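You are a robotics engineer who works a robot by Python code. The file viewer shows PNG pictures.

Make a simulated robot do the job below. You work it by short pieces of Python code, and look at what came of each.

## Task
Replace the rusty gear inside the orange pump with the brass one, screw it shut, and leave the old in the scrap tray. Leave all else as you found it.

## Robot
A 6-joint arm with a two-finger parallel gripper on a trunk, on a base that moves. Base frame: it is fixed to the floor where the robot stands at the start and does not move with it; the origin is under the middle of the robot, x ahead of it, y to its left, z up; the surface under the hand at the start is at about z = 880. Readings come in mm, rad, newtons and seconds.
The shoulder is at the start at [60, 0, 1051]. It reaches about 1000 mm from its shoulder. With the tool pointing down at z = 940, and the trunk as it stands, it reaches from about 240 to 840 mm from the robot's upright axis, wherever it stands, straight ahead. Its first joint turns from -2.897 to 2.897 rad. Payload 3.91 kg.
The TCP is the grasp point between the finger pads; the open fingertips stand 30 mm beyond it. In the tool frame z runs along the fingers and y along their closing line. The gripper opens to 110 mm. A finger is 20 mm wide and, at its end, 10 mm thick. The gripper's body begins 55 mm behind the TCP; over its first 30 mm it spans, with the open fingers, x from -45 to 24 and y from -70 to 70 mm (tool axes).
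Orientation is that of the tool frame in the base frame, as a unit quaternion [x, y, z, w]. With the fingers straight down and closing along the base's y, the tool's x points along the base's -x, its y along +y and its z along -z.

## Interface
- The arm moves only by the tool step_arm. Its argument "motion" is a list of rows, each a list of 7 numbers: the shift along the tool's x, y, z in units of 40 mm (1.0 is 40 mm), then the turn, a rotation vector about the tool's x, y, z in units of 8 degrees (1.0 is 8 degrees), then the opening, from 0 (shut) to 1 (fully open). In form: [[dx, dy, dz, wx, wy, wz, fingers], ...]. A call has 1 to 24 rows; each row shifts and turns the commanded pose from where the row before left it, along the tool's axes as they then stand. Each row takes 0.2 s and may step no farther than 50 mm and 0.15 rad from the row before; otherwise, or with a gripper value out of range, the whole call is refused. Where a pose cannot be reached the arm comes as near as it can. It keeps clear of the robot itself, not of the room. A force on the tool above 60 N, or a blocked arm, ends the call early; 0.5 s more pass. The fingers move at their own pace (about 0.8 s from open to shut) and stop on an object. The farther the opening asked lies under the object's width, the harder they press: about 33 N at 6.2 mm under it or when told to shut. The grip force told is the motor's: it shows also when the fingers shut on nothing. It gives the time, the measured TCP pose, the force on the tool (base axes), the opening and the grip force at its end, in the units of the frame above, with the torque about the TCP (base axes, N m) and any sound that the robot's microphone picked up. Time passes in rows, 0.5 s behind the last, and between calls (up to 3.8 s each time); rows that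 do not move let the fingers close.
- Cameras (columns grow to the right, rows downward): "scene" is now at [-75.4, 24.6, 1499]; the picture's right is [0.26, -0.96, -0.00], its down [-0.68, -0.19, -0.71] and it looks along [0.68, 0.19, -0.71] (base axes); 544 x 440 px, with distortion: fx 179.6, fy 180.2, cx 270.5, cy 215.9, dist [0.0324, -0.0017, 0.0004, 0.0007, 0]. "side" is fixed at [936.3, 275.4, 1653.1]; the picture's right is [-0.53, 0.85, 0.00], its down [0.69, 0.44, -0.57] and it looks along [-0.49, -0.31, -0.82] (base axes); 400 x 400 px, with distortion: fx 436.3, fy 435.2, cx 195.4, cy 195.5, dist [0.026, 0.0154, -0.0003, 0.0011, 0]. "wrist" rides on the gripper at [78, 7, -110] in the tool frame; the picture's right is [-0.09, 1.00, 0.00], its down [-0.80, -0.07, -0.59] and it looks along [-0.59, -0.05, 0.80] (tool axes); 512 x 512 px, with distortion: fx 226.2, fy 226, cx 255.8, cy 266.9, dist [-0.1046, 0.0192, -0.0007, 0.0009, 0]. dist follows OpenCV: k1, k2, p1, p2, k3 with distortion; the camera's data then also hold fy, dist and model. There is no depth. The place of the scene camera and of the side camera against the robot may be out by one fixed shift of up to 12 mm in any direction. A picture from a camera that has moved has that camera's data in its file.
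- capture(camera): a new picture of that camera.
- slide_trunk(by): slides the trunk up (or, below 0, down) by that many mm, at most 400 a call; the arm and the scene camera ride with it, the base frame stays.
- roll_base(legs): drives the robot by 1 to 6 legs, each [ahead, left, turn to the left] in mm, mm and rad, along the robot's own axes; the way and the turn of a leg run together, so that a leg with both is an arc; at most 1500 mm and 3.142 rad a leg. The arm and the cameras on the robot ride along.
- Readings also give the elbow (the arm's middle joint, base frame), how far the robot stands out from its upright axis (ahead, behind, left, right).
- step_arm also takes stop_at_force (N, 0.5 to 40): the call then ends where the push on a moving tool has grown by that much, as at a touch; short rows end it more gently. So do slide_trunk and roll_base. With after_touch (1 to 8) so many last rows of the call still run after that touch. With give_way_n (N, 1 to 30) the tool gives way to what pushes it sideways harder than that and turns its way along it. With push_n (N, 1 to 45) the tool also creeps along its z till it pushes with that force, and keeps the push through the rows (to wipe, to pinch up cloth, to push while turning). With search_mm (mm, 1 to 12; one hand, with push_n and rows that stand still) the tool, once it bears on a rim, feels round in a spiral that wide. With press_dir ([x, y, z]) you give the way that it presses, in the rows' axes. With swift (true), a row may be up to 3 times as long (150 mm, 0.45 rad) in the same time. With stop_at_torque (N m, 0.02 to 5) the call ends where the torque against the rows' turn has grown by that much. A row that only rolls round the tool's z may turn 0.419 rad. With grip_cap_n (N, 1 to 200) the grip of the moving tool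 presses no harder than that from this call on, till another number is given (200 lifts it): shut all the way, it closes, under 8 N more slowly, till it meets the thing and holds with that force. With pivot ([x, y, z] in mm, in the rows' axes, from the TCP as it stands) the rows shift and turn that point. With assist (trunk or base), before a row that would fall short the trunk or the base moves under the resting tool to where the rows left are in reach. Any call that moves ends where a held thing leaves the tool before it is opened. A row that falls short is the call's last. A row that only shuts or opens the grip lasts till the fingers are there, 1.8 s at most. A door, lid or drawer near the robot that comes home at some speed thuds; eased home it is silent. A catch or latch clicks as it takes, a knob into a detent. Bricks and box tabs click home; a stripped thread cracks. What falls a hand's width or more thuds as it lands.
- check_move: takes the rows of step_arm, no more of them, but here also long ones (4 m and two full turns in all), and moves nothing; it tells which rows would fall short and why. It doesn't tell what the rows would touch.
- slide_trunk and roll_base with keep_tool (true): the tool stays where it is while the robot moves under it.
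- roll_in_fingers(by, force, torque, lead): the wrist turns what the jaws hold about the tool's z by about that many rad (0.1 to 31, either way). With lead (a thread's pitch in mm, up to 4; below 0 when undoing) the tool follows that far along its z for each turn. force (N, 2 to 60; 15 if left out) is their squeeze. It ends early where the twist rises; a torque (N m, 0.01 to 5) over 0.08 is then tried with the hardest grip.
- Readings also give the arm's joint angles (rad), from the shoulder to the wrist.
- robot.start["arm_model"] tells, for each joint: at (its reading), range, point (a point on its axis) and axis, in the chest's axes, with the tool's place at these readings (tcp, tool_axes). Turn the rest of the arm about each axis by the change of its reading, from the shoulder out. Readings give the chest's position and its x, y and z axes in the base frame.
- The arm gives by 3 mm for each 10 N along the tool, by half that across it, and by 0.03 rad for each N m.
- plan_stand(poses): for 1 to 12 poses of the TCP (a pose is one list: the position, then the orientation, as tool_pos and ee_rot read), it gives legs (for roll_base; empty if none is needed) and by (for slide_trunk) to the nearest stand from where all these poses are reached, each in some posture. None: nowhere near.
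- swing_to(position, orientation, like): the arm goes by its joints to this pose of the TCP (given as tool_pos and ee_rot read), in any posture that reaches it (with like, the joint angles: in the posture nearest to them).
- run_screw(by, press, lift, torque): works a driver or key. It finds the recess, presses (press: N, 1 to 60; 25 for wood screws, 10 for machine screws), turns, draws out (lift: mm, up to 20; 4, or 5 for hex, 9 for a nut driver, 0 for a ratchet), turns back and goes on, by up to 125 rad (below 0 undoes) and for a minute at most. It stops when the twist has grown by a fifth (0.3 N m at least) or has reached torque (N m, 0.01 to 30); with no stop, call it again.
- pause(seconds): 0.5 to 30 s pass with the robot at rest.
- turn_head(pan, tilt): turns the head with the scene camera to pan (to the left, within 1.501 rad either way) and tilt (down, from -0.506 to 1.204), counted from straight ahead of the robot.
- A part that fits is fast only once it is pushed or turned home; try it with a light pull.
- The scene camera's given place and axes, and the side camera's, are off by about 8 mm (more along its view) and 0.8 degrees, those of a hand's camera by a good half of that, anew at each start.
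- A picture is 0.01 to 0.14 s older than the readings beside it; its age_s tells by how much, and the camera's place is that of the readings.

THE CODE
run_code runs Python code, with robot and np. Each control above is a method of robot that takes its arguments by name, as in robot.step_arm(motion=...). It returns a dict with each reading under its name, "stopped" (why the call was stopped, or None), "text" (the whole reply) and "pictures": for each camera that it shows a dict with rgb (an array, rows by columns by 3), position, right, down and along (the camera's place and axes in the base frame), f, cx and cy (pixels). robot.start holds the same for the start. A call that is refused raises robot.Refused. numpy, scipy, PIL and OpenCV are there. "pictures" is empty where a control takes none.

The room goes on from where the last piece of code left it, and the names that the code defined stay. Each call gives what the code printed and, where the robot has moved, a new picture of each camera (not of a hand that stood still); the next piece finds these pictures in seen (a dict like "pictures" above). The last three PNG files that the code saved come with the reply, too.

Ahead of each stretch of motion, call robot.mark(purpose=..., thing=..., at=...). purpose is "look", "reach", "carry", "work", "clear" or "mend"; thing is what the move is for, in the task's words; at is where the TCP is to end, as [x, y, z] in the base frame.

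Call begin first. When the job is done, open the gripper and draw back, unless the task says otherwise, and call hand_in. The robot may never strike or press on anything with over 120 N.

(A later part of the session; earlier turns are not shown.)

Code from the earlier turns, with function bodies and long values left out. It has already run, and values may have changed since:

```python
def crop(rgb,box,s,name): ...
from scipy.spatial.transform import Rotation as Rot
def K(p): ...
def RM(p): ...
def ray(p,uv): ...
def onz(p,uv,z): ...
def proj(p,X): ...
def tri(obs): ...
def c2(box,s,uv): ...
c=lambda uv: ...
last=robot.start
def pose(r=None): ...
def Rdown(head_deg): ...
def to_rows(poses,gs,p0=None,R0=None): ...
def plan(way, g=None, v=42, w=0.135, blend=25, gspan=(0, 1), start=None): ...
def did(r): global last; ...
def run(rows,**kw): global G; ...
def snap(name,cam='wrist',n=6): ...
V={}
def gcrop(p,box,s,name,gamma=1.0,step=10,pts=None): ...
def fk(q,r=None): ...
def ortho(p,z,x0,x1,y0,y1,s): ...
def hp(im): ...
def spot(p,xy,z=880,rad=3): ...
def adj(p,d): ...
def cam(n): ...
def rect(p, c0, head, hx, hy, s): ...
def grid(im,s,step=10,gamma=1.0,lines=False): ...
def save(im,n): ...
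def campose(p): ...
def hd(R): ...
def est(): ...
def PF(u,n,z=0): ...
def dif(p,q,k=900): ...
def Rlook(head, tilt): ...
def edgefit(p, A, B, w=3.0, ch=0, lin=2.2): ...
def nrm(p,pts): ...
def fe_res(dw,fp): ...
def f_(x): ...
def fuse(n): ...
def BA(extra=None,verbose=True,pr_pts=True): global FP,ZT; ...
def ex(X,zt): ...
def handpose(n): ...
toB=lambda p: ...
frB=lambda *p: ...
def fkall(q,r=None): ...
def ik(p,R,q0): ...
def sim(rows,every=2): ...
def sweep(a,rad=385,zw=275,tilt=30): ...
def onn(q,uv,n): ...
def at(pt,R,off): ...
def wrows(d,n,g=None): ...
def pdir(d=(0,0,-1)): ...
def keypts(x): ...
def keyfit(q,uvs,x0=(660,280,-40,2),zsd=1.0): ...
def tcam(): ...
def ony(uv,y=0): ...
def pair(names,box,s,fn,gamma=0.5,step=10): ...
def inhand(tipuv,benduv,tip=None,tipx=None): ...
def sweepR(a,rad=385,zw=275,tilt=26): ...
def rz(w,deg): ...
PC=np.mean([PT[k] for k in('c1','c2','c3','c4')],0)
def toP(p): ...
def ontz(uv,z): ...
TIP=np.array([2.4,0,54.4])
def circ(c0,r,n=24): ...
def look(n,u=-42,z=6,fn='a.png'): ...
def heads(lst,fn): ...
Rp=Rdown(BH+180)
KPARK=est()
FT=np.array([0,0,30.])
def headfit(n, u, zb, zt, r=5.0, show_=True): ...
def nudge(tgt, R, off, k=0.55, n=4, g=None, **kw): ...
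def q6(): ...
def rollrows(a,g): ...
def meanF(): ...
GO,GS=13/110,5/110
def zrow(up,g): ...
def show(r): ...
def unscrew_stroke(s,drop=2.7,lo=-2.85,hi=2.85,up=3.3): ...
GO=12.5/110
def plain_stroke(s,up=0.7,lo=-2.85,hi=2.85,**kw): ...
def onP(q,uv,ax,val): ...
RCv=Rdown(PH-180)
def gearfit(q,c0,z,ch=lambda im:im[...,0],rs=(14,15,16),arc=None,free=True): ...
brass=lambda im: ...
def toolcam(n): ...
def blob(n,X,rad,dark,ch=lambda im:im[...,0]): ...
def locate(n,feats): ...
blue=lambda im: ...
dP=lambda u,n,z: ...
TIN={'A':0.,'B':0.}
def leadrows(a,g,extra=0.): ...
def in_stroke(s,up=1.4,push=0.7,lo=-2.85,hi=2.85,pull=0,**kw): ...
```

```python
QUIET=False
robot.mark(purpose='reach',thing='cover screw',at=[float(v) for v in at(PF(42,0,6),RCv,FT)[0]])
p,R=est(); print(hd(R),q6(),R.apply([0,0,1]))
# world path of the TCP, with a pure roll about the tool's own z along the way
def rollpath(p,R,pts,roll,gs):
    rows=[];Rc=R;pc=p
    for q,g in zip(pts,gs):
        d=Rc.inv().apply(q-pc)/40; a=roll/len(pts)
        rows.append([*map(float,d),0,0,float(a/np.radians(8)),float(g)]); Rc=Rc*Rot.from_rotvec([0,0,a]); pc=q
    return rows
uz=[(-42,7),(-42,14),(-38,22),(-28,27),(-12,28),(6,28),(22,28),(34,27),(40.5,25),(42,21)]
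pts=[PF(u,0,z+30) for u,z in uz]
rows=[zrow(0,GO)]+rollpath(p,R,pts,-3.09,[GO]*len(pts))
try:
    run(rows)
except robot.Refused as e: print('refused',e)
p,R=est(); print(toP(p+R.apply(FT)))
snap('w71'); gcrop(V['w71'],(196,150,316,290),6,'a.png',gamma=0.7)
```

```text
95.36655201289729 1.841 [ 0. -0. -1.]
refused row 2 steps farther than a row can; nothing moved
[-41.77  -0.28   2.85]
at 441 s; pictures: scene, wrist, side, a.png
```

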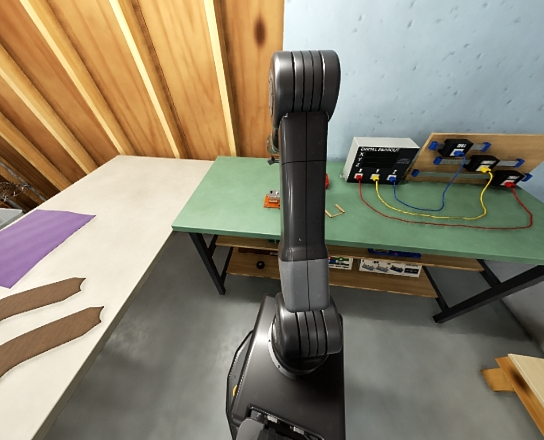

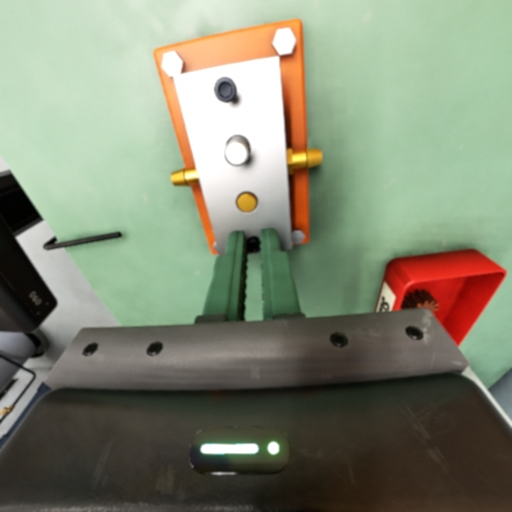

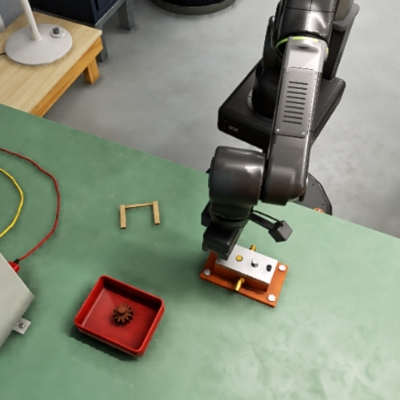

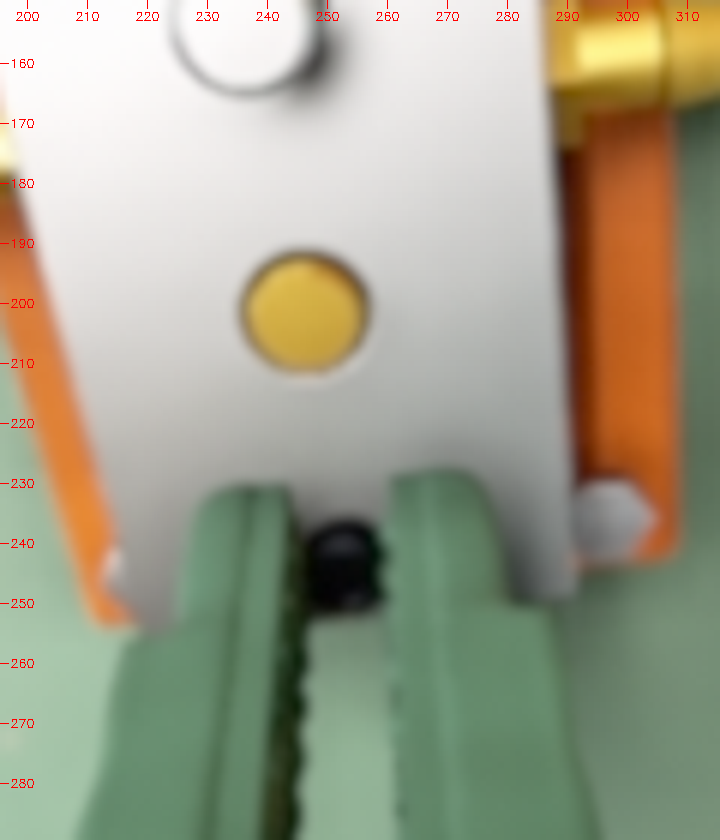

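```python
run([zrow(0,GO)])
way=[at(PF(-42,0,28),Rdown(130),FT),at(PF(42,0,28),Rdown(258),FT),at(PF(42,0,15),RCv,FT)]
run(plan(way,g=14/110,v=8,w=0.145,blend=12,start=est()))
p,R=est(); print(toP(p+R.apply(FT)))
snap('w71'); gcrop(V['w71'],(196,150,316,290),6,'a.png',gamma=0.7)
```

```text
t 441.4 pos [582.7 130.7 962.9] head 95.6 z [0.0, -0.003, -1.0] F [0.1, -0.6, -0.7] M [0.02, -0.01, 0.0] gap 13.0 grip 0.1 q [-0.367, 0.695, 0.0, 1.356, -0.002, 1.094, 1.84] stopped None
   > mean force: [-0.36, -0.16, 0.27]
   > joints allow a turn about the tool's z of: [1.047, -4.712]
t 446.5 pos [570.3 212.3 974.6] head -81.7 z [-0.004, 0.001, -1.0] F [-0.4, 0.4, 0.0] M [-0.01, 0.01, -0.01] gap 13.0 grip 0.1 q [-0.51, 0.707, 0.0, 1.293, 0.003, 1.143, -1.206] stopped None
   > joints allow a turn about the tool's z of: [4.189, -1.745]
[41.18 -0.55 15.25]
at 447 s; pictures: scene, wrist, side, a.png
```

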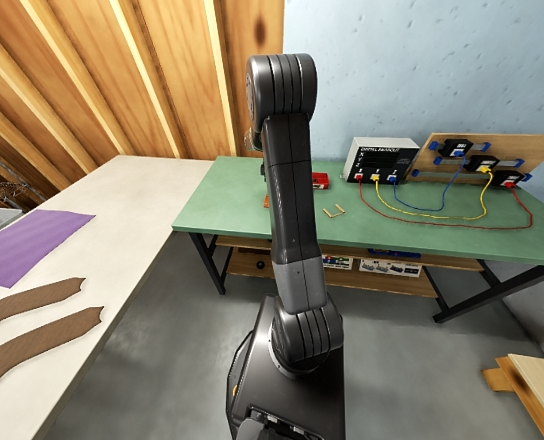

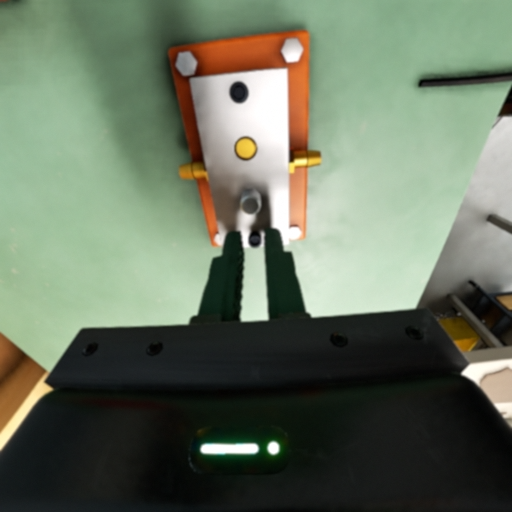

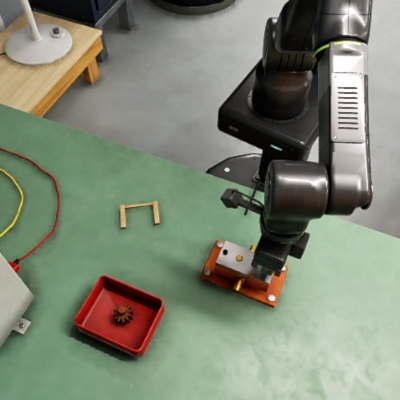

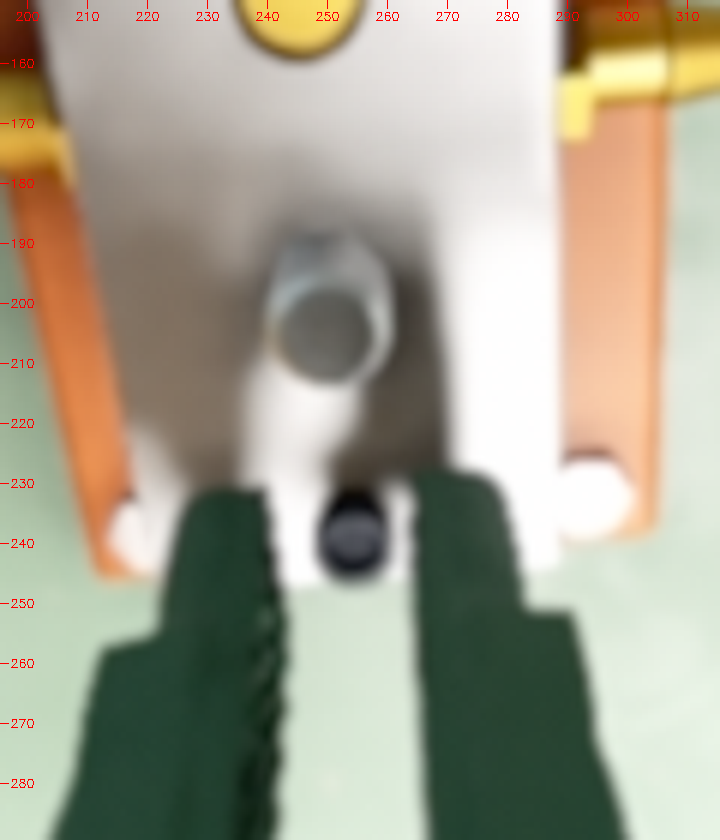

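```python
run(wrows(dP(0.5,0.6,-9.6),3,GO))
p,R=est(); print(toP(p+R.apply(FT)))
robot.mark(purpose='work',thing='cover screw',at=[float(v) for v in at(PF(42,0,3),RCv,FT)[0]])
a_=2.85-q6()
run([zrow(0,GS),zrow(-0.8,GS)]+leadrows(a_,GS)); TIN['B']+=a_
p,R=est(); print(toP(p+R.apply(FT)),meanF())
QUIET=True
in_stroke('B',up=1.6,push=1.0,pull=3.3)
snap('w72'); gcrop(V['w72'],(196,180,316,300),6,'a.png',gamma=0.6)
```

```text
t 447.5 pos [569.8 212.6 965.4] head -82.0 z [-0.006, 0.002, -1.0] F [0.0, 0.6, -0.7] M [0.01, -0.02, 0.01] gap 13.0 grip 0.0 q [-0.511, 0.717, 0.0, 1.304, 0.003, 1.121, -1.201] stopped None
   > joints allow a turn about the tool's z of: [4.189, -1.745]
[41.66 -0.37  5.76]
t 450.8 pos [569.3 212.7 964.3] head 46.2 z [0.006, 0.002, -1.0] F [2.8, 2.6, 0.1] M [0.04, -0.03, 0.01] gap 8.9 grip 21.8 q [-0.513, 0.714, 0.0, 1.312, -0.002, 1.108, 2.852] stopped None
   > joints allow a turn about the tool's z of: [0.175, -5.76]
[42.17  0.01  4.86] [2.8 2.6 0.1]
  t 458.8 turns 1.55 tip [40.84  1.59  5.1 ] open F [0.8, -0.4, -0.1] F [-0.25 -4.23 -6.21] M [-0.14, 0.05, 0.03] gap 9.0 None
at 459 s; pictures: scene, wrist, side, a.png
```

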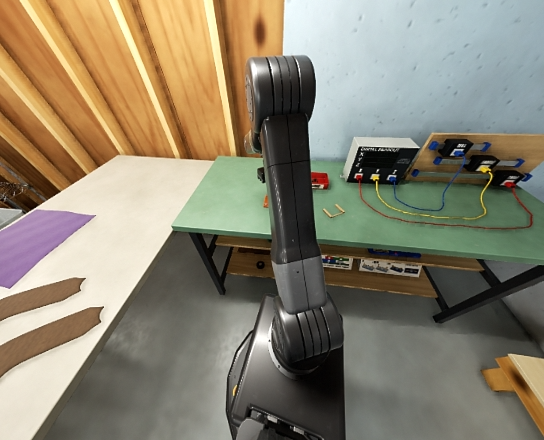

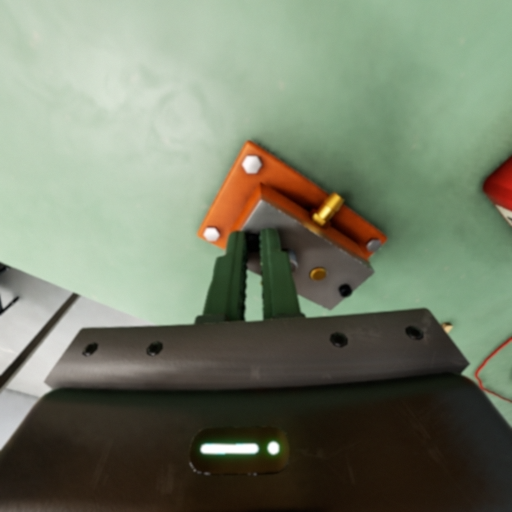

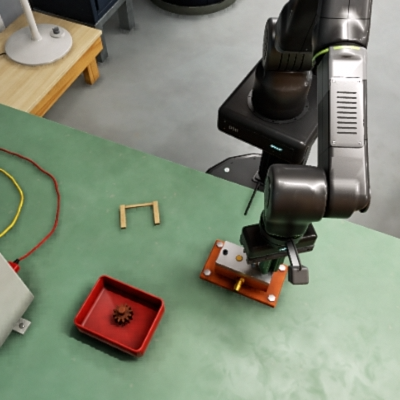

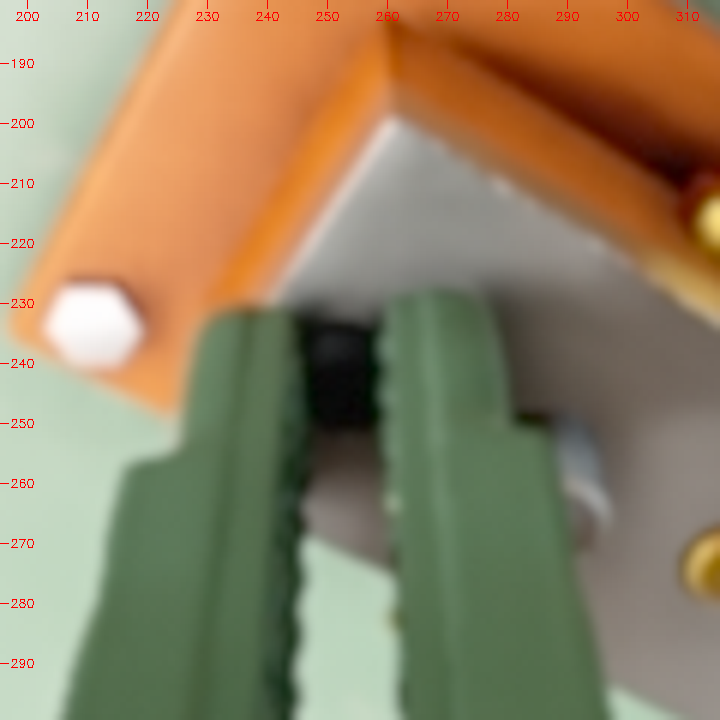

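```python
in_stroke('B',up=-2.4,push=0.2)
for i in range(2):
    if last['stopped']: break
    in_stroke('B',up=0.7,push=0.2)
if not last['stopped']: in_stroke('B',up=0.6,push=0.0,stop_at_torque=0.07)
snap('w73'); gcrop(V['w73'],(196,180,316,300),6,'a.png',gamma=0.6)
```

```text
t 467.4 turns 2.47 tip [41.33  1.32  3.34] open F [-0.5, 0.0, 0.1] F [ 2.4  2.4 -0.1] M [0.04, -0.07, 0.0] gap 8.8 None
  t 474.9 turns 3.38 tip [41.67  0.61  3.36] open F [-0.5, -0.4, 0.0] F [ 2.8 -1.3  0. ] M [0.06, -0.04, 0.01] gap 9.4 None
  t 482.9 turns 4.29 tip [41.18  1.73  2.58] open F [0.0, 0.3, 0.5] F [-1.1  0.4  3.8] M [0.04, 0.03, 0.03] gap 8.6 None
t 492.2 pos [569.  212.1 961.7] head 73.6 z [-0.003, 0.0, -1.0] F [-1.2, 1.1, 0.6] M [0.02, 0.02, -0.03] gap 8.4 grip 19.0 q [-0.511, 0.721, 0.0, 1.309, 0.002, 1.114, 2.368] stopped stopped in row 15: the torque grew by the amount asked; the commanded pose is now the measured one
   > joints allow a turn about the tool's z of: [0.524, -5.236]
   > stopped in row 15: the torque grew by the amount asked; the commanded pose is now the measured one
  t 492.2 turns 5.12 tip [41.53  1.29  1.95] open F [0.2, -0.1, 2.4] F [-1.2  1.1  0.6] M [0.02, 0.02, -0.03] gap 8.4 stopped in row 15: the torque grew by the amount asked; the commanded pose is now the measured one
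at 492 s; pictures: scene, wrist, side, a.png
```

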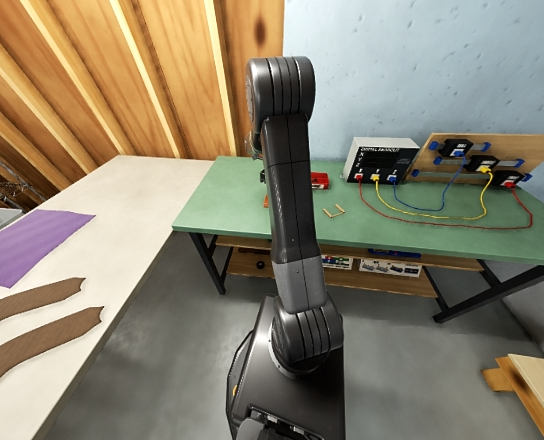

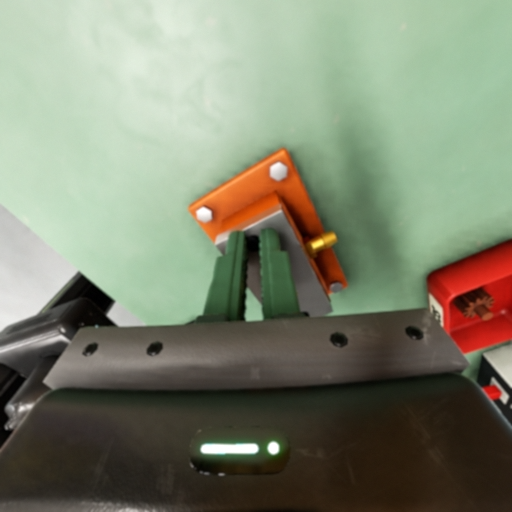

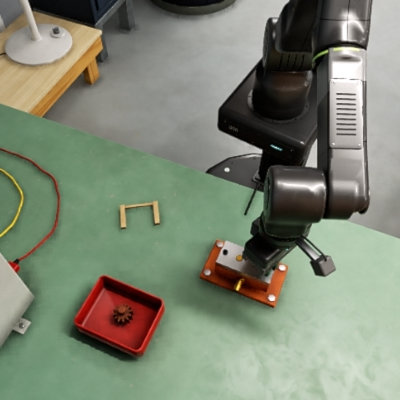

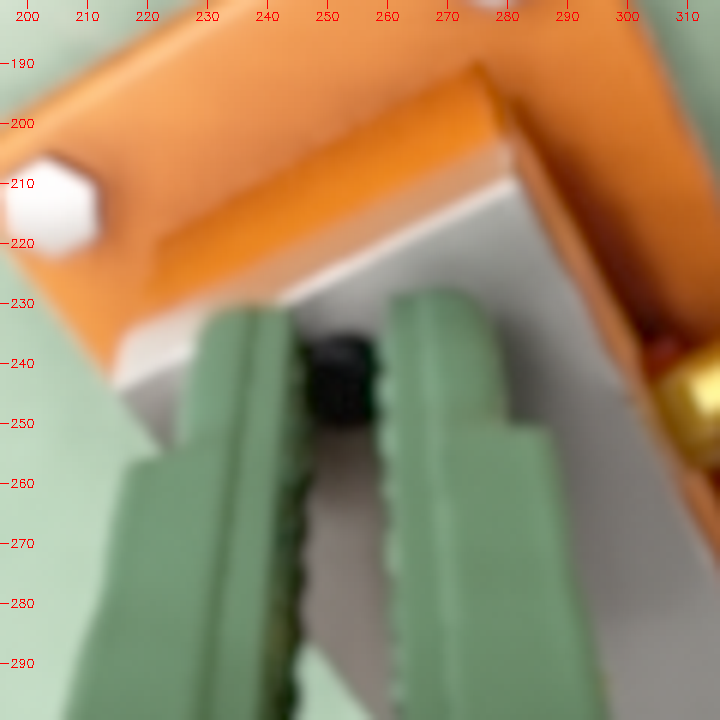

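```python
QUIET=False
print(KPARK, hd(KPARK[1]), toB(KPARK[0]))
robot.mark(purpose='reach',thing='hex key',at=[float(v) for v in KPARK[0]])
run([zrow(0.5,GO)])
way=[at(PF(42,1,42),Rdown(90),FT),(KPARK[0]+[20,8,75],Rdown(178)),(KPARK[0]+[0,0,24],Rp)]
rows=plan(way,g=18/110,v=24,w=0.14,blend=20,start=est())
print(robot.check_move(motion=rows[:24])['text'][-200:])
run(rows)
snap('w74'); gcrop(V['w74'],(196,170,316,320),6,'a.png',gamma=0.6)
print([k for k in V if k.startswith('w')][-45:])
```

```text
(array([369.96,  95.66, 904.03]), Rotation.from_matrix(array([[-0.99, -0.15, -0.  ],
                            [-0.15,  0.99, -0.  ],
                            [ 0.  , -0.  , -1.  ]]))) -171.17976321576154 [380.18  38.6  904.03]
t 493.0 pos [569.5 210.6 963.1] head 73.6 z [-0.004, -0.001, -1.0] F [0.7, -0.2, 0.5] M [0.0, 0.01, 0.0] gap 12.6 grip 0.1 q [-0.51, 0.719, 0.0, 1.307, 0.002, 1.117, 2.367] stopped None
   > joints allow a turn about the tool's z of: [0.524, -5.236]
every row is in reach
t 496.8 pos [368.4  96.4 925.9] head -171.2 z [0.004, 0.006, -1.0] F [-0.3, 0.4, -0.3] M [0.02, 0.03, 0.02] gap 18.5 grip 0.0 q [-0.504, 0.38, 0.0, 2.037, 0.005, 0.719, 0.344] stopped None
   > joints allow a turn about the tool's z of: [2.618, -3.316]
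['w30', 'w31', 'w32', 'w33', 'w34', 'w35', 'w36', 'w37', 'w38', 'w39', 'w40', 'w41', 'w42', 'w43', 'w44', 'w45', 'w46', 'w47', 'w48', 'w49', 'w50', 'w51', 'w52', 'w53', 'w54', 'w55', 'w56', 'w57', 'w58', 'w59', 'w60', 'w61', 'w62', 'w63', 'w64', 'w65', 'w66', 'w67', 'w68', 'w69', 'w70', 'w71', 'w72', 'w73', 'w74']
at 497 s; pictures: scene, wrist, side, a.png
```

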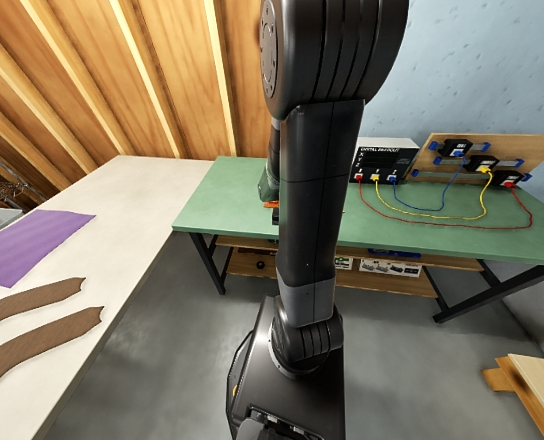

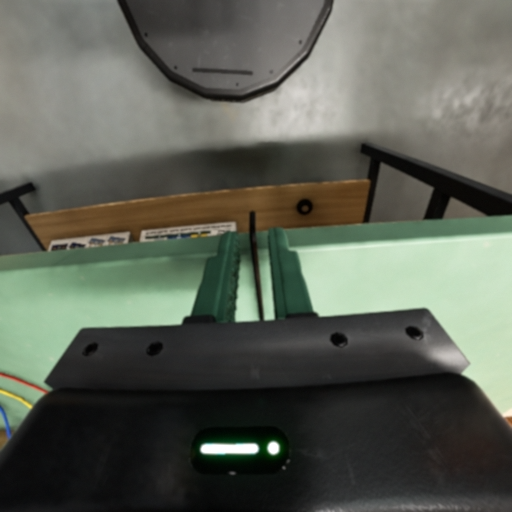

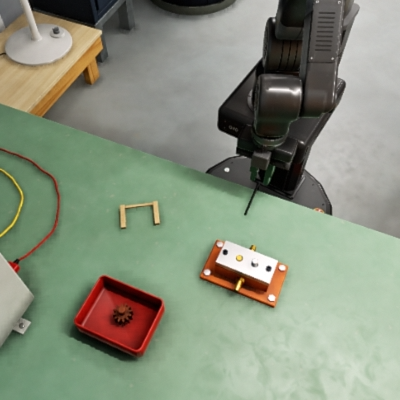

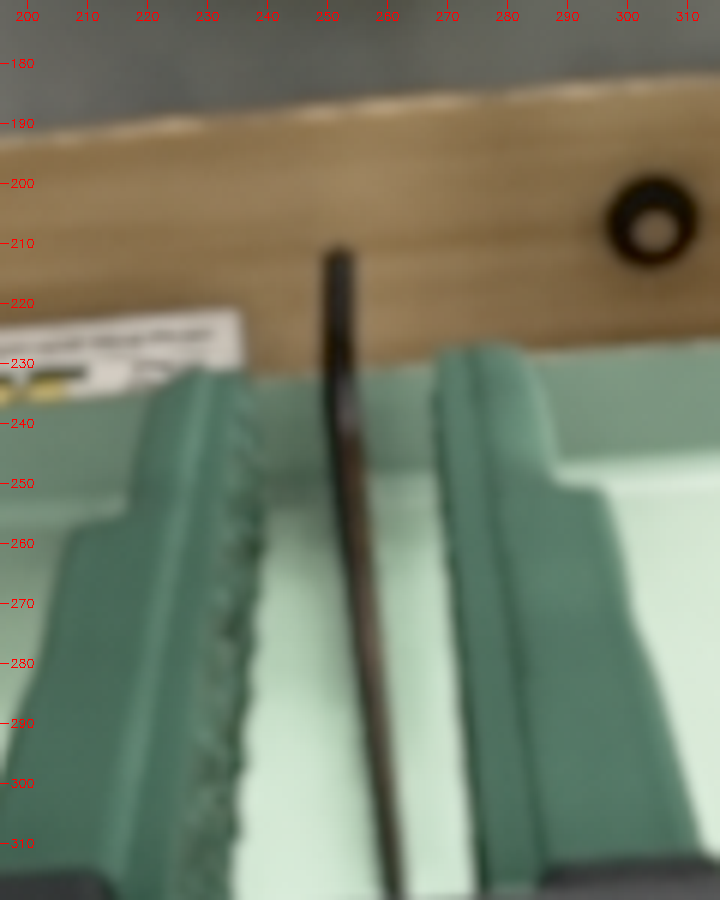

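```python
p,R=est(); print(toB(p))
tgt=KPARK[0]+KPARK[1].apply(FT)
nudge(tgt,Rp,FT,k=0.6,n=3)
p,R=est(); print(toB(p),toB(p+R.apply(FT)))
snap('w75')
pair(['w74','w75'],(216,190,296,320),6,'a.png',gamma=0.6)
```

```text
[378.19  39.27 926.3 ]
t 497.7 pos [370.1  96.7 902.8] head -171.3 z [0.002, 0.006, -1.0] F [0.2, 0.6, 0.3] M [0.03, -0.01, 0.0] gap 18.5 grip 0.0 q [-0.499, 0.443, 0.0, 2.049, 0.007, 0.644, 0.34] stopped None
   > joints allow a turn about the tool's z of: [2.618, -3.316]
  at [-43.45 214.72 -57.19]
[380.24  38.91 902.86] [380.31  39.08 872.86]
at 498 s; pictures: scene, wrist, side, a.png
```

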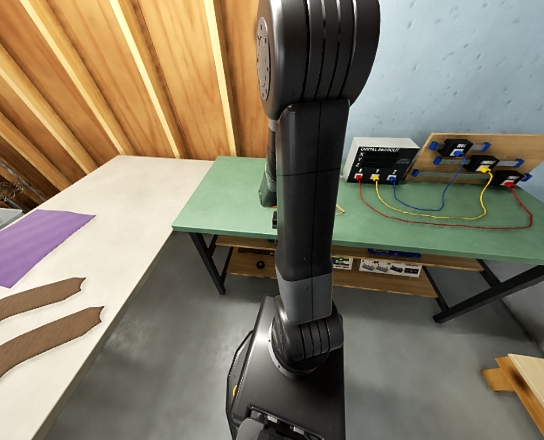

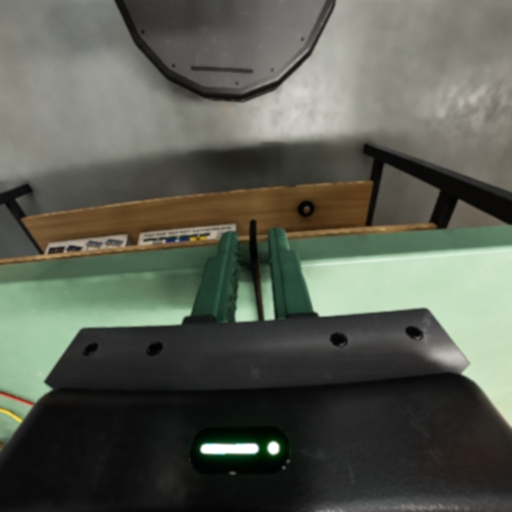

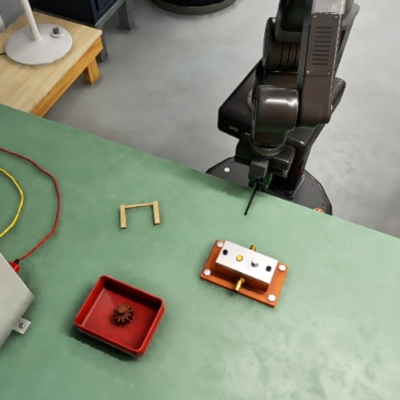

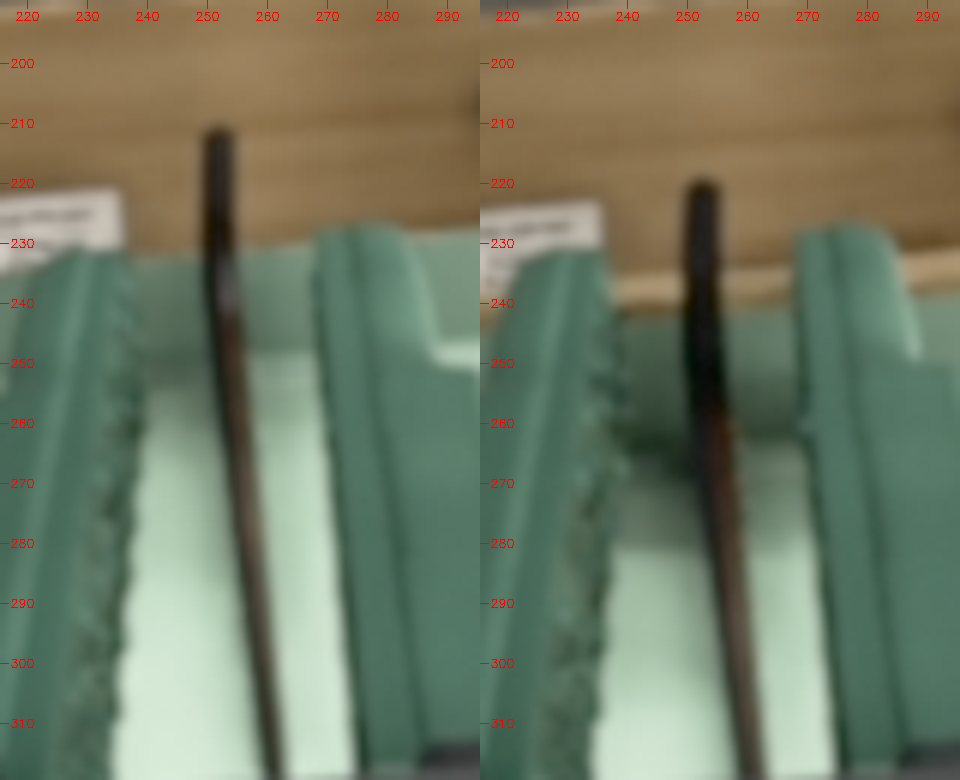

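```python
run([zrow(0,0),zrow(0,0)])
if 3.5<last['finger_gap']<5.5:
    robot.mark(purpose='carry',thing='hex key',at=[float(v) for v in at(PF(42,0,13),Rp,TIP)[0]])
    p,R=est()
    way=[(p+[0,0,95],Rp),at(PF(42,0.5,38),Rp,TIP),at(PF(42,0.5,13),Rp,TIP)]
    run(plan(way,v=26,blend=20,start=(p,R)))
p,R=est(); print(toP(p+R.apply(TIP)))
snap('w76'); gcrop(V['w76'],(206,170,306,280),8,'a.png',gamma=0.6)
```

```text
t 498.7 pos [370.4  97.  902.7] head -171.3 z [0.002, 0.006, -1.0] F [0.5, -0.6, -0.2] M [0.02, 0.03, -0.01] gap 4.5 grip 33.1 q [-0.499, 0.445, 0.0, 2.047, 0.007, 0.646, 0.34] stopped None
   > mean force: [-0.02, -0.1, 0.08]
   > joints allow a turn about the tool's z of: [2.618, -3.316]
t 502.1 pos [570.9 213.4 999.9] head -171.3 z [0.004, -0.004, -1.0] F [0.0, 0.6, 0.2] M [0.01, 0.0, 0.0] gap 4.5 grip 32.7 q [-0.515, 0.677, 0.0, 1.262, -0.005, 1.201, 0.363] stopped None
   > joints allow a turn about the tool's z of: [2.618, -3.316]
[42.14  0.3  16.82]
at 502 s; pictures: scene, wrist, side, a.png
```

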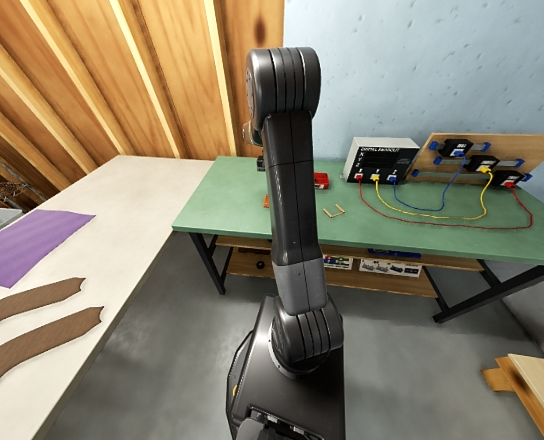

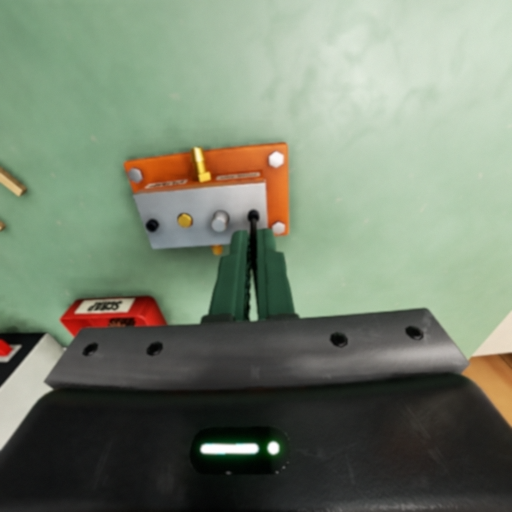

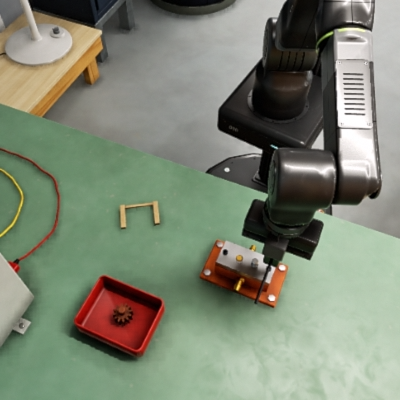

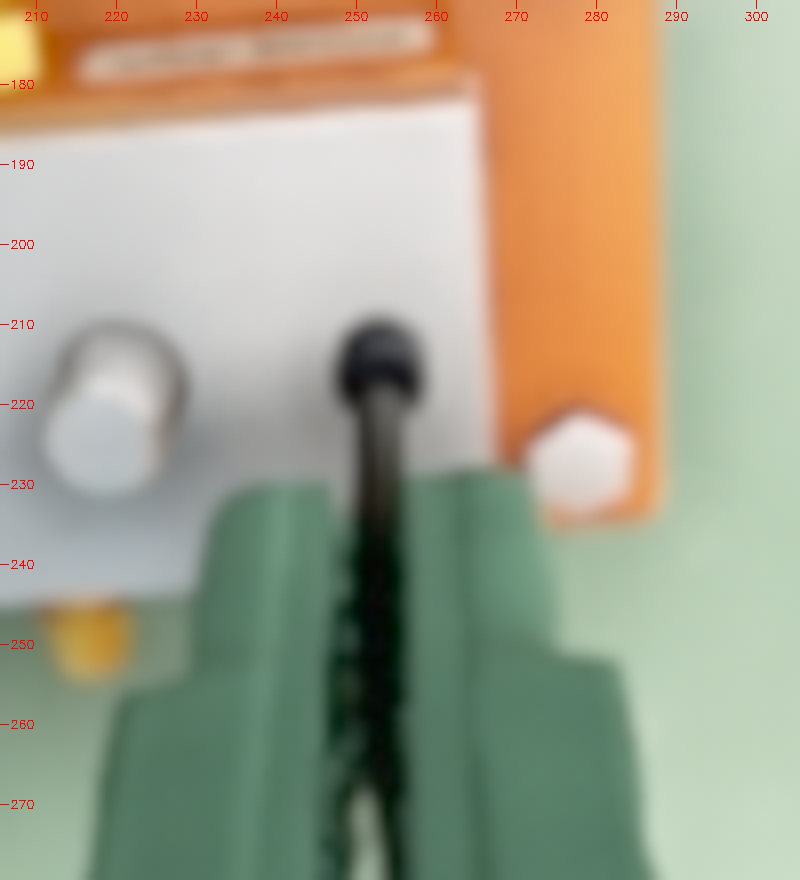

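```python
print('old edge',ontz((253.1,220.2),54.4),'w75',ontz((252.7,219.5),53.2),'now',ontz((253.0,217.7),53.2))
p,R=est()
zt=(p[2]-PC[2])
print('head front-bottom edge',ontz((252.8,209.4),zt),'centre',ontz((252.9,216.0),zt-3.5))
print('expected head in tool',R.inv().apply(PF(42,0,5)-p))
g=V['w76']['rgb'].mean(2)
print(g[205:228,252:255].mean(1).round(0))
print(V['w75']['rgb'].mean(2)[205:228,252:254].mean(1).round(0))
for n in V:
    if n.startswith('w') and 'tp' in V[n]:
        t=toP(V[n]['tp']+V[n]['tR'].apply(TIP))
        if abs(abs(t[0])-42)<5 and abs(t[1])<5 and 0<t[2]<30: print(n,t,hd(V[n]['tR']))
gcrop(V['w76'],(236,200,272,240),20,'a.png',gamma=0.45,step=5)
```

```text
old edge [ 4.91  0.07 54.4 ] w75 [ 6.04 -0.11 53.2 ] now [ 7.43  0.25 53.2 ]
head front-bottom edge [ 6.5  -0.13 71.23] centre [ 2.41 -0.41 67.73]
expected head in tool [ 2.15 -0.09 66.22]
[186. 185. 180. 161. 119.  67.  34.  32.  30.  20.  10.   6.  10.  22.  35.  41.  40.  38.  35.  31.  28.  24.  21.]
[77. 76. 74. 72. 71. 69. 67. 65. 65. 66. 70. 73. 74. 67. 48. 24. 10.  7.  8.  8.  8.  8.  8.]
w27 [-42.39   0.82  14.45] -90.89096793477816
w28 [-40.92   0.81   5.5 ] -44.30322947990115
w29 [42.87 -0.08 11.84] -100.22717361126476
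w30 [43.58  0.31  3.23] -60.132202956876206
w31 [43.66  0.86  3.24] -28.24022706947113
w76 [42.47  0.87 15.44] -171.28124357627948
at 502 s; pictures: a.png
```

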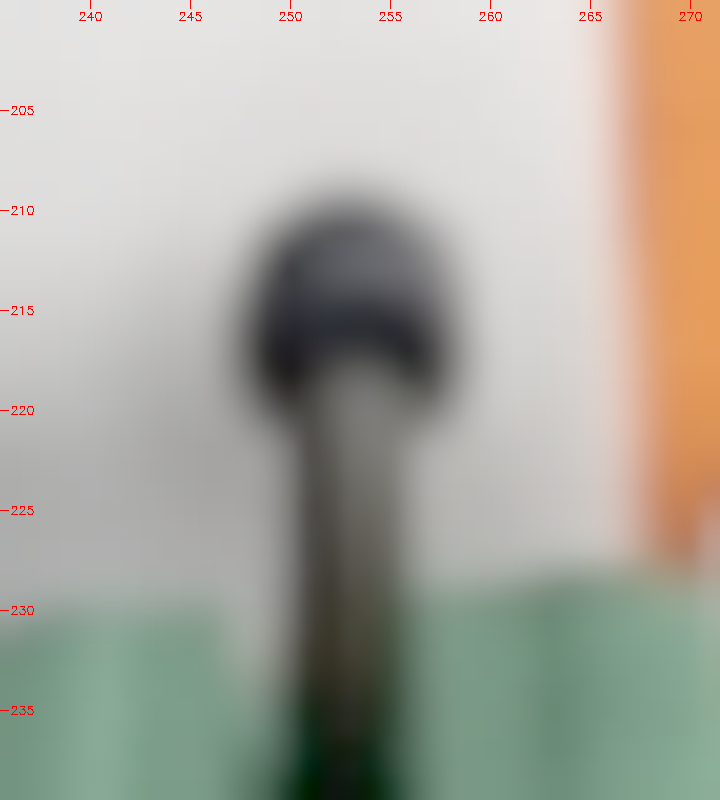

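```python
TIP=np.array([3.6,0,53.2]); KC=TIP-[0,0,33]
robot.mark(purpose='work',thing='cover screw',at=[float(v) for v in at(PF(42,0,3),Rp,TIP)[0]])
run([[-0.5/40,-0.1/40,3/40,0,0,0,0]]*2)
snap('w77'); p,R=est(); print(toP(p+R.apply(TIP)))
r=did(robot.run_screw(by=3.0,press=10,lift=5,torque=0.55))
print(r['text'])
p,R=est(); print(toP(p+R.apply(TIP)))
snap('w78'); pair(['w77','w78'],(226,190,282,260),10,'a.png',gamma=0.5)
```

```text
t 502.8 pos [572.9 214.3 993.8] head -171.3 z [0.004, -0.004, -1.0] F [0.4, 0.8, 0.0] M [0.01, -0.03, 0.01] gap 4.5 grip 33.0 q [-0.515, 0.688, 0.0, 1.267, -0.005, 1.183, 0.361] stopped None
   > joints allow a turn about the tool's z of: [2.618, -3.316]
[42.38  0.02 10.46]
t 530.5 pos [573.5 214.7 986.2] head 167.0 z [0.026, -0.055, -0.998] F [-1.9, -1.7, 0.6] M [-0.02, 0.12, 0.05] gap 4.2 grip 33.1 q [-0.536, 0.698, 0.0, 1.285, -0.066, 1.166, 0.789] stopped the grip bears no more twist
   > turned: 0.332
   > stopped: the grip bears no more twist
time: 530.5
tool_pos: [573.5, 214.7, 986.2]
ee_rot: [0.114, 0.993, -0.026, 0.016]
contact_force: [-1.9, -1.7, 0.6]
moment: [-0.02, 0.12, 0.05]
finger_gap: 4.2
grasp_force: 33.1
joint angles: [-0.536, 0.698, 0.0, 1.285, -0.066, 1.166, 0.789]
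elbow: [262.6, 120.1, 1377.8]
trunk travel left (down, up): [-431.0, 109.0]
robot x, y, heading: [-1.1, -2.4, 0.001]
stands out: [619.0, 280.0, 335.0, 280.0]
chest position: [0.4, 1.0, 1014.8]
chest axes: [[1.0, 0.0001, -0.0009], [-0.0001, 1.0, -0.0008], [0.0009, 0.0008, 1.0]]
head pan, tilt: [0.267, 0.787]
turned: 0.332
stopped: the grip bears no more twist
[40.59 -1.07  3.41]
at 531 s; pictures: scene, wrist, side, a.png
```

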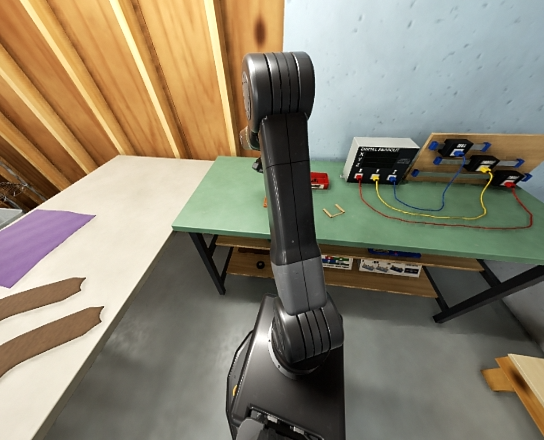

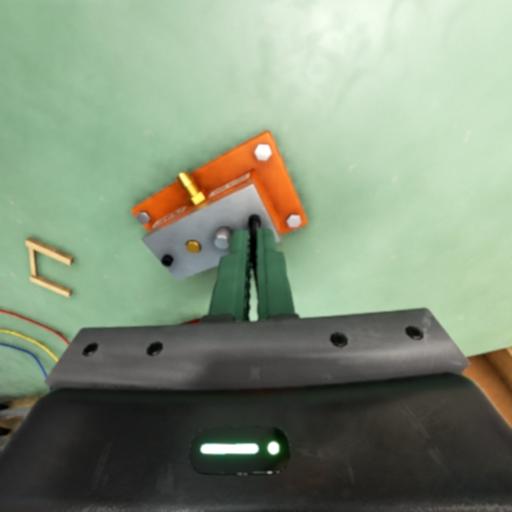

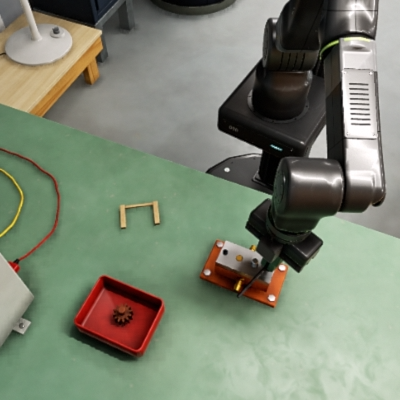

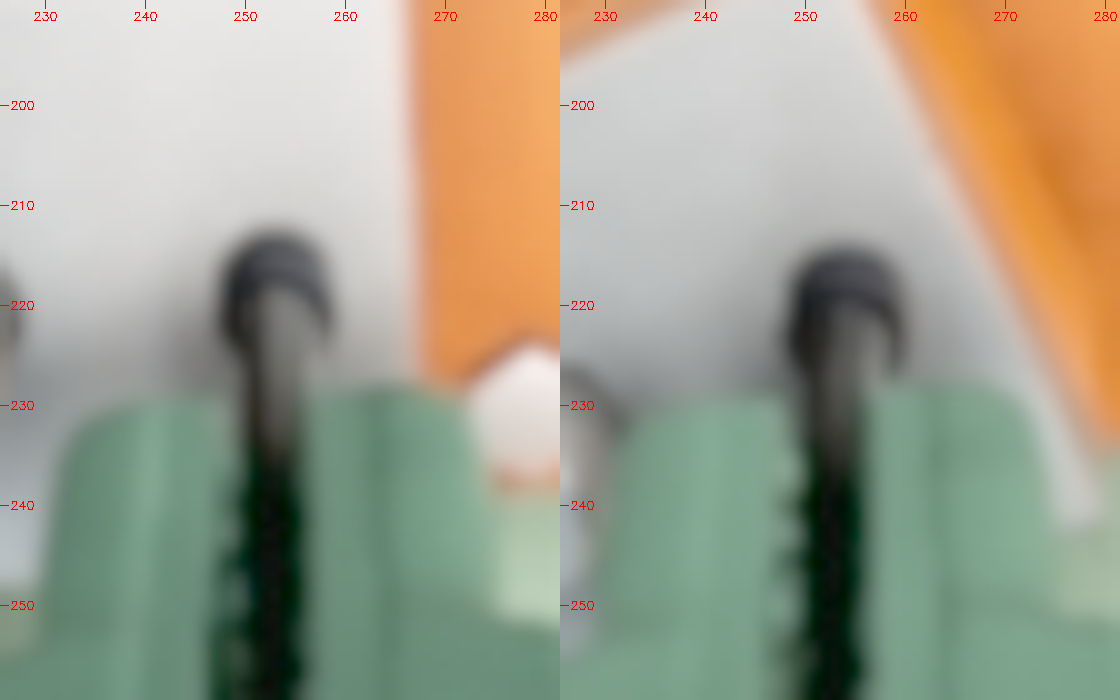

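```python
def unlean_rows(n=2):
    p,R=est(); Rt=Rdown(hd(R)); rv=(R.inv()*Rt).as_rotvec()
    return [[0,0,0,*map(float,rv/n/np.radians(8)),0]]*n
r=run(unlean_rows(2)+[[0,0,0,0,0,0.03/np.radians(8),0]]*5,pivot=[float(v) for v in TIP],push_n=7,stop_at_torque=0.45)
p,R=est(); print(toP(p+R.apply(TIP)), R.inv().apply(last['moment']))
```

```text
t 532.2 pos [573.6 210.5 986.9] head 159.7 z [0.012, -0.002, -1.0] F [-0.9, 0.6, 7.1] M [-0.14, -0.02, 0.34] gap 4.3 grip 32.9 q [-0.511, 0.693, 0.0, 1.281, -0.009, 1.157, 0.869] stopped None
   > joints allow a turn about the tool's z of: [2.094, -3.84]
[41.08 -0.81  3.72] [ 0.12 -0.07 -0.34]
at 532 s; pictures: scene, wrist, side
```

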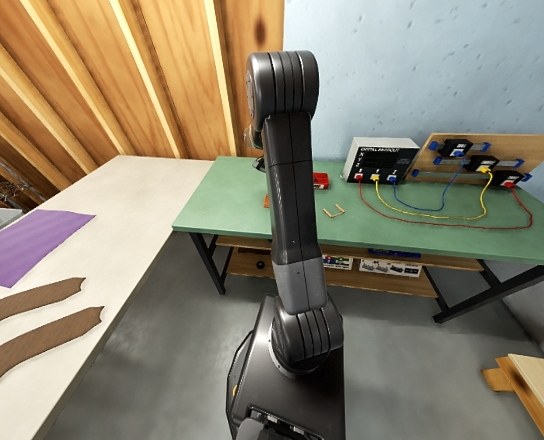

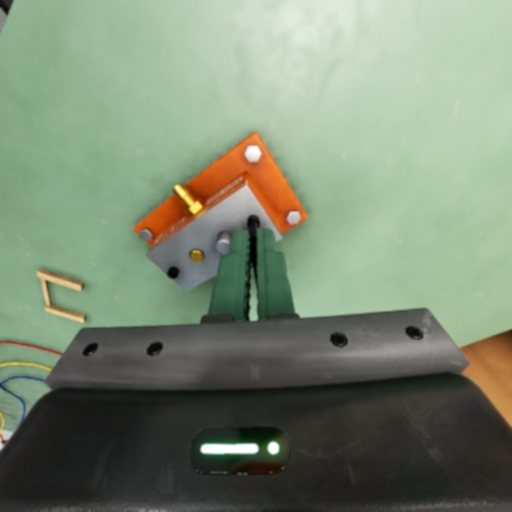

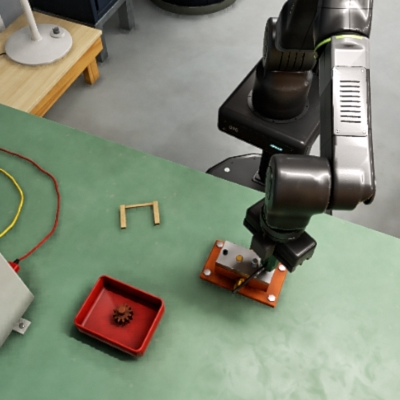

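```python
def twist(a,n=2,**kw):
    r=run([[0,0,0,0,0,float(a/n/np.radians(8)),0]]*n,pivot=[float(v) for v in TIP],**kw)
    p,R=est(); print('  tip',toP(p+R.apply(TIP)),'Mtool',R.inv().apply(last['moment']))
snap('w79')
twist(0.09,3,push_n=7)
snap('w80'); pair(['w78','w79','w80'],(232,205,278,325),8,'a.png',gamma=0.5)
```

```text
t 533.2 pos [573.5 210.3 986.9] head 154.5 z [0.009, -0.006, -1.0] F [-1.0, 0.3, 7.4] M [-0.14, -0.03, 0.36] gap 4.6 grip 32.8 q [-0.51, 0.693, 0.0, 1.279, -0.009, 1.161, 0.96] stopped None
   > joints allow a turn about the tool's z of: [1.92, -3.84]
  tip [41.09 -0.34  3.86] Mtool [ 0.11 -0.09 -0.36]
at 533 s; pictures: scene, wrist, side, a.png
```

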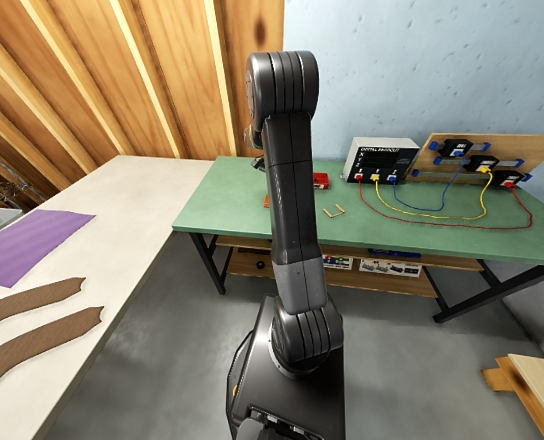

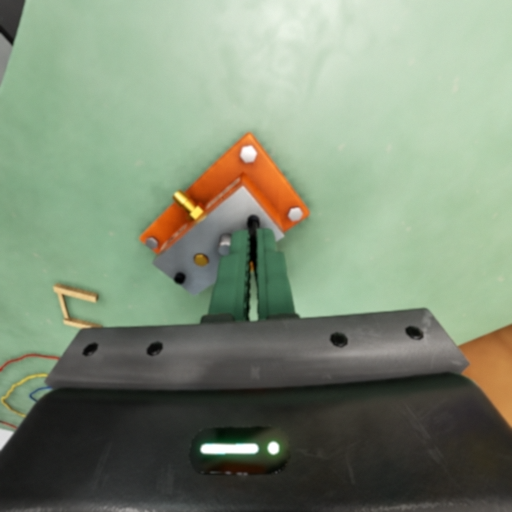

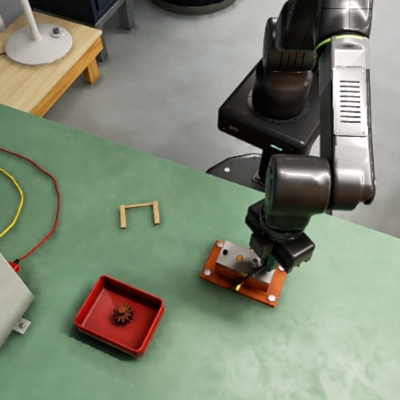

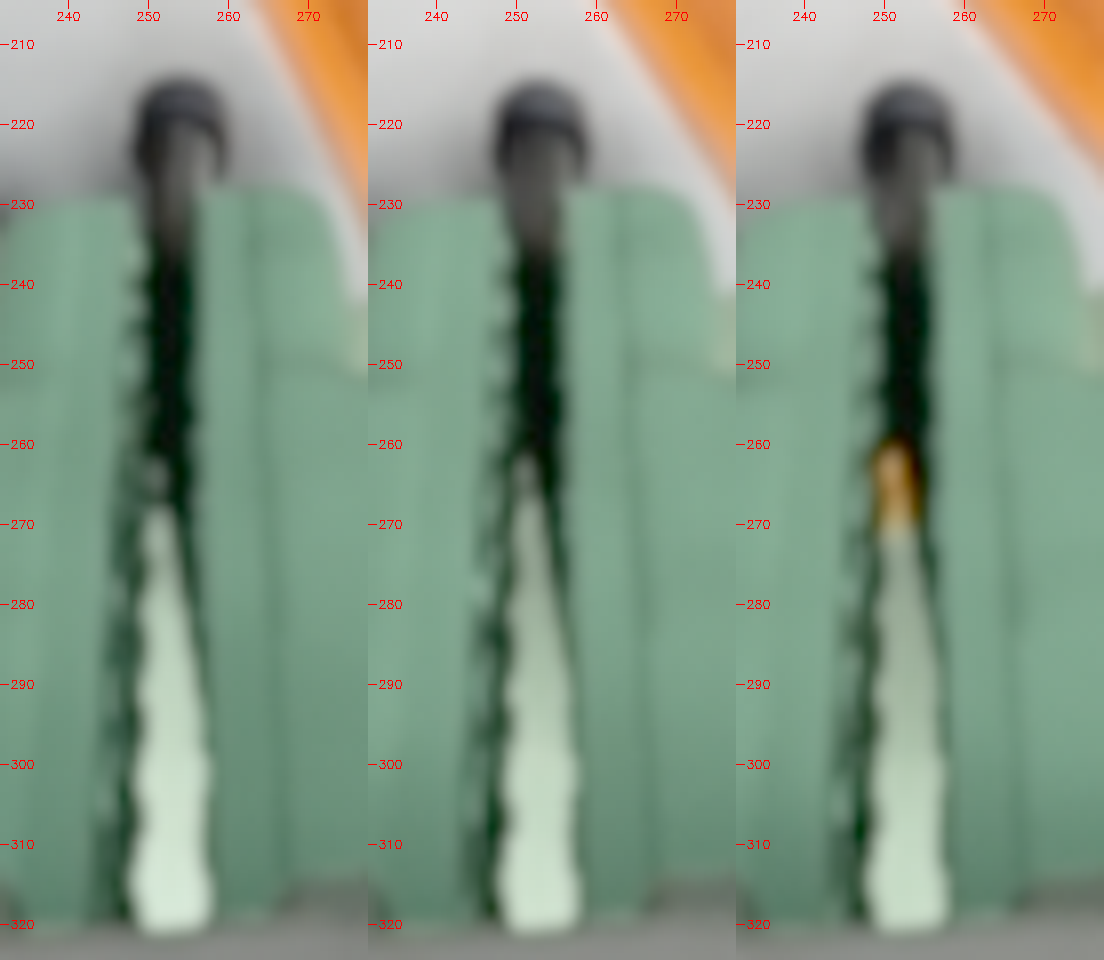

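```python
snap('s10','side',10)
twist(0.15,5,push_n=9,stop_at_torque=0.13)
snap('w81'); snap('s11','side',10)
pair(['w80','w81'],(232,205,278,325),8,'a.png',gamma=0.5)
pair(['s10','s11'],(215,245,290,310),9,'b.png',gamma=0.6)
```

```text
t 535.1 pos [572.6 210.9 986.2] head 146.0 z [0.01, -0.001, -1.0] F [-3.2, 3.3, 8.1] M [-0.17, 0.03, 0.48] gap 5.0 grip 33.5 q [-0.508, 0.693, 0.0, 1.281, -0.005, 1.159, 1.105] stopped None
   > joints allow a turn about the tool's z of: [1.745, -4.014]
  tip [41.44 -0.56  3.85] Mtool [ 0.15 -0.07 -0.48]
at 535 s; pictures: scene, wrist, side, a.png, b.png
```

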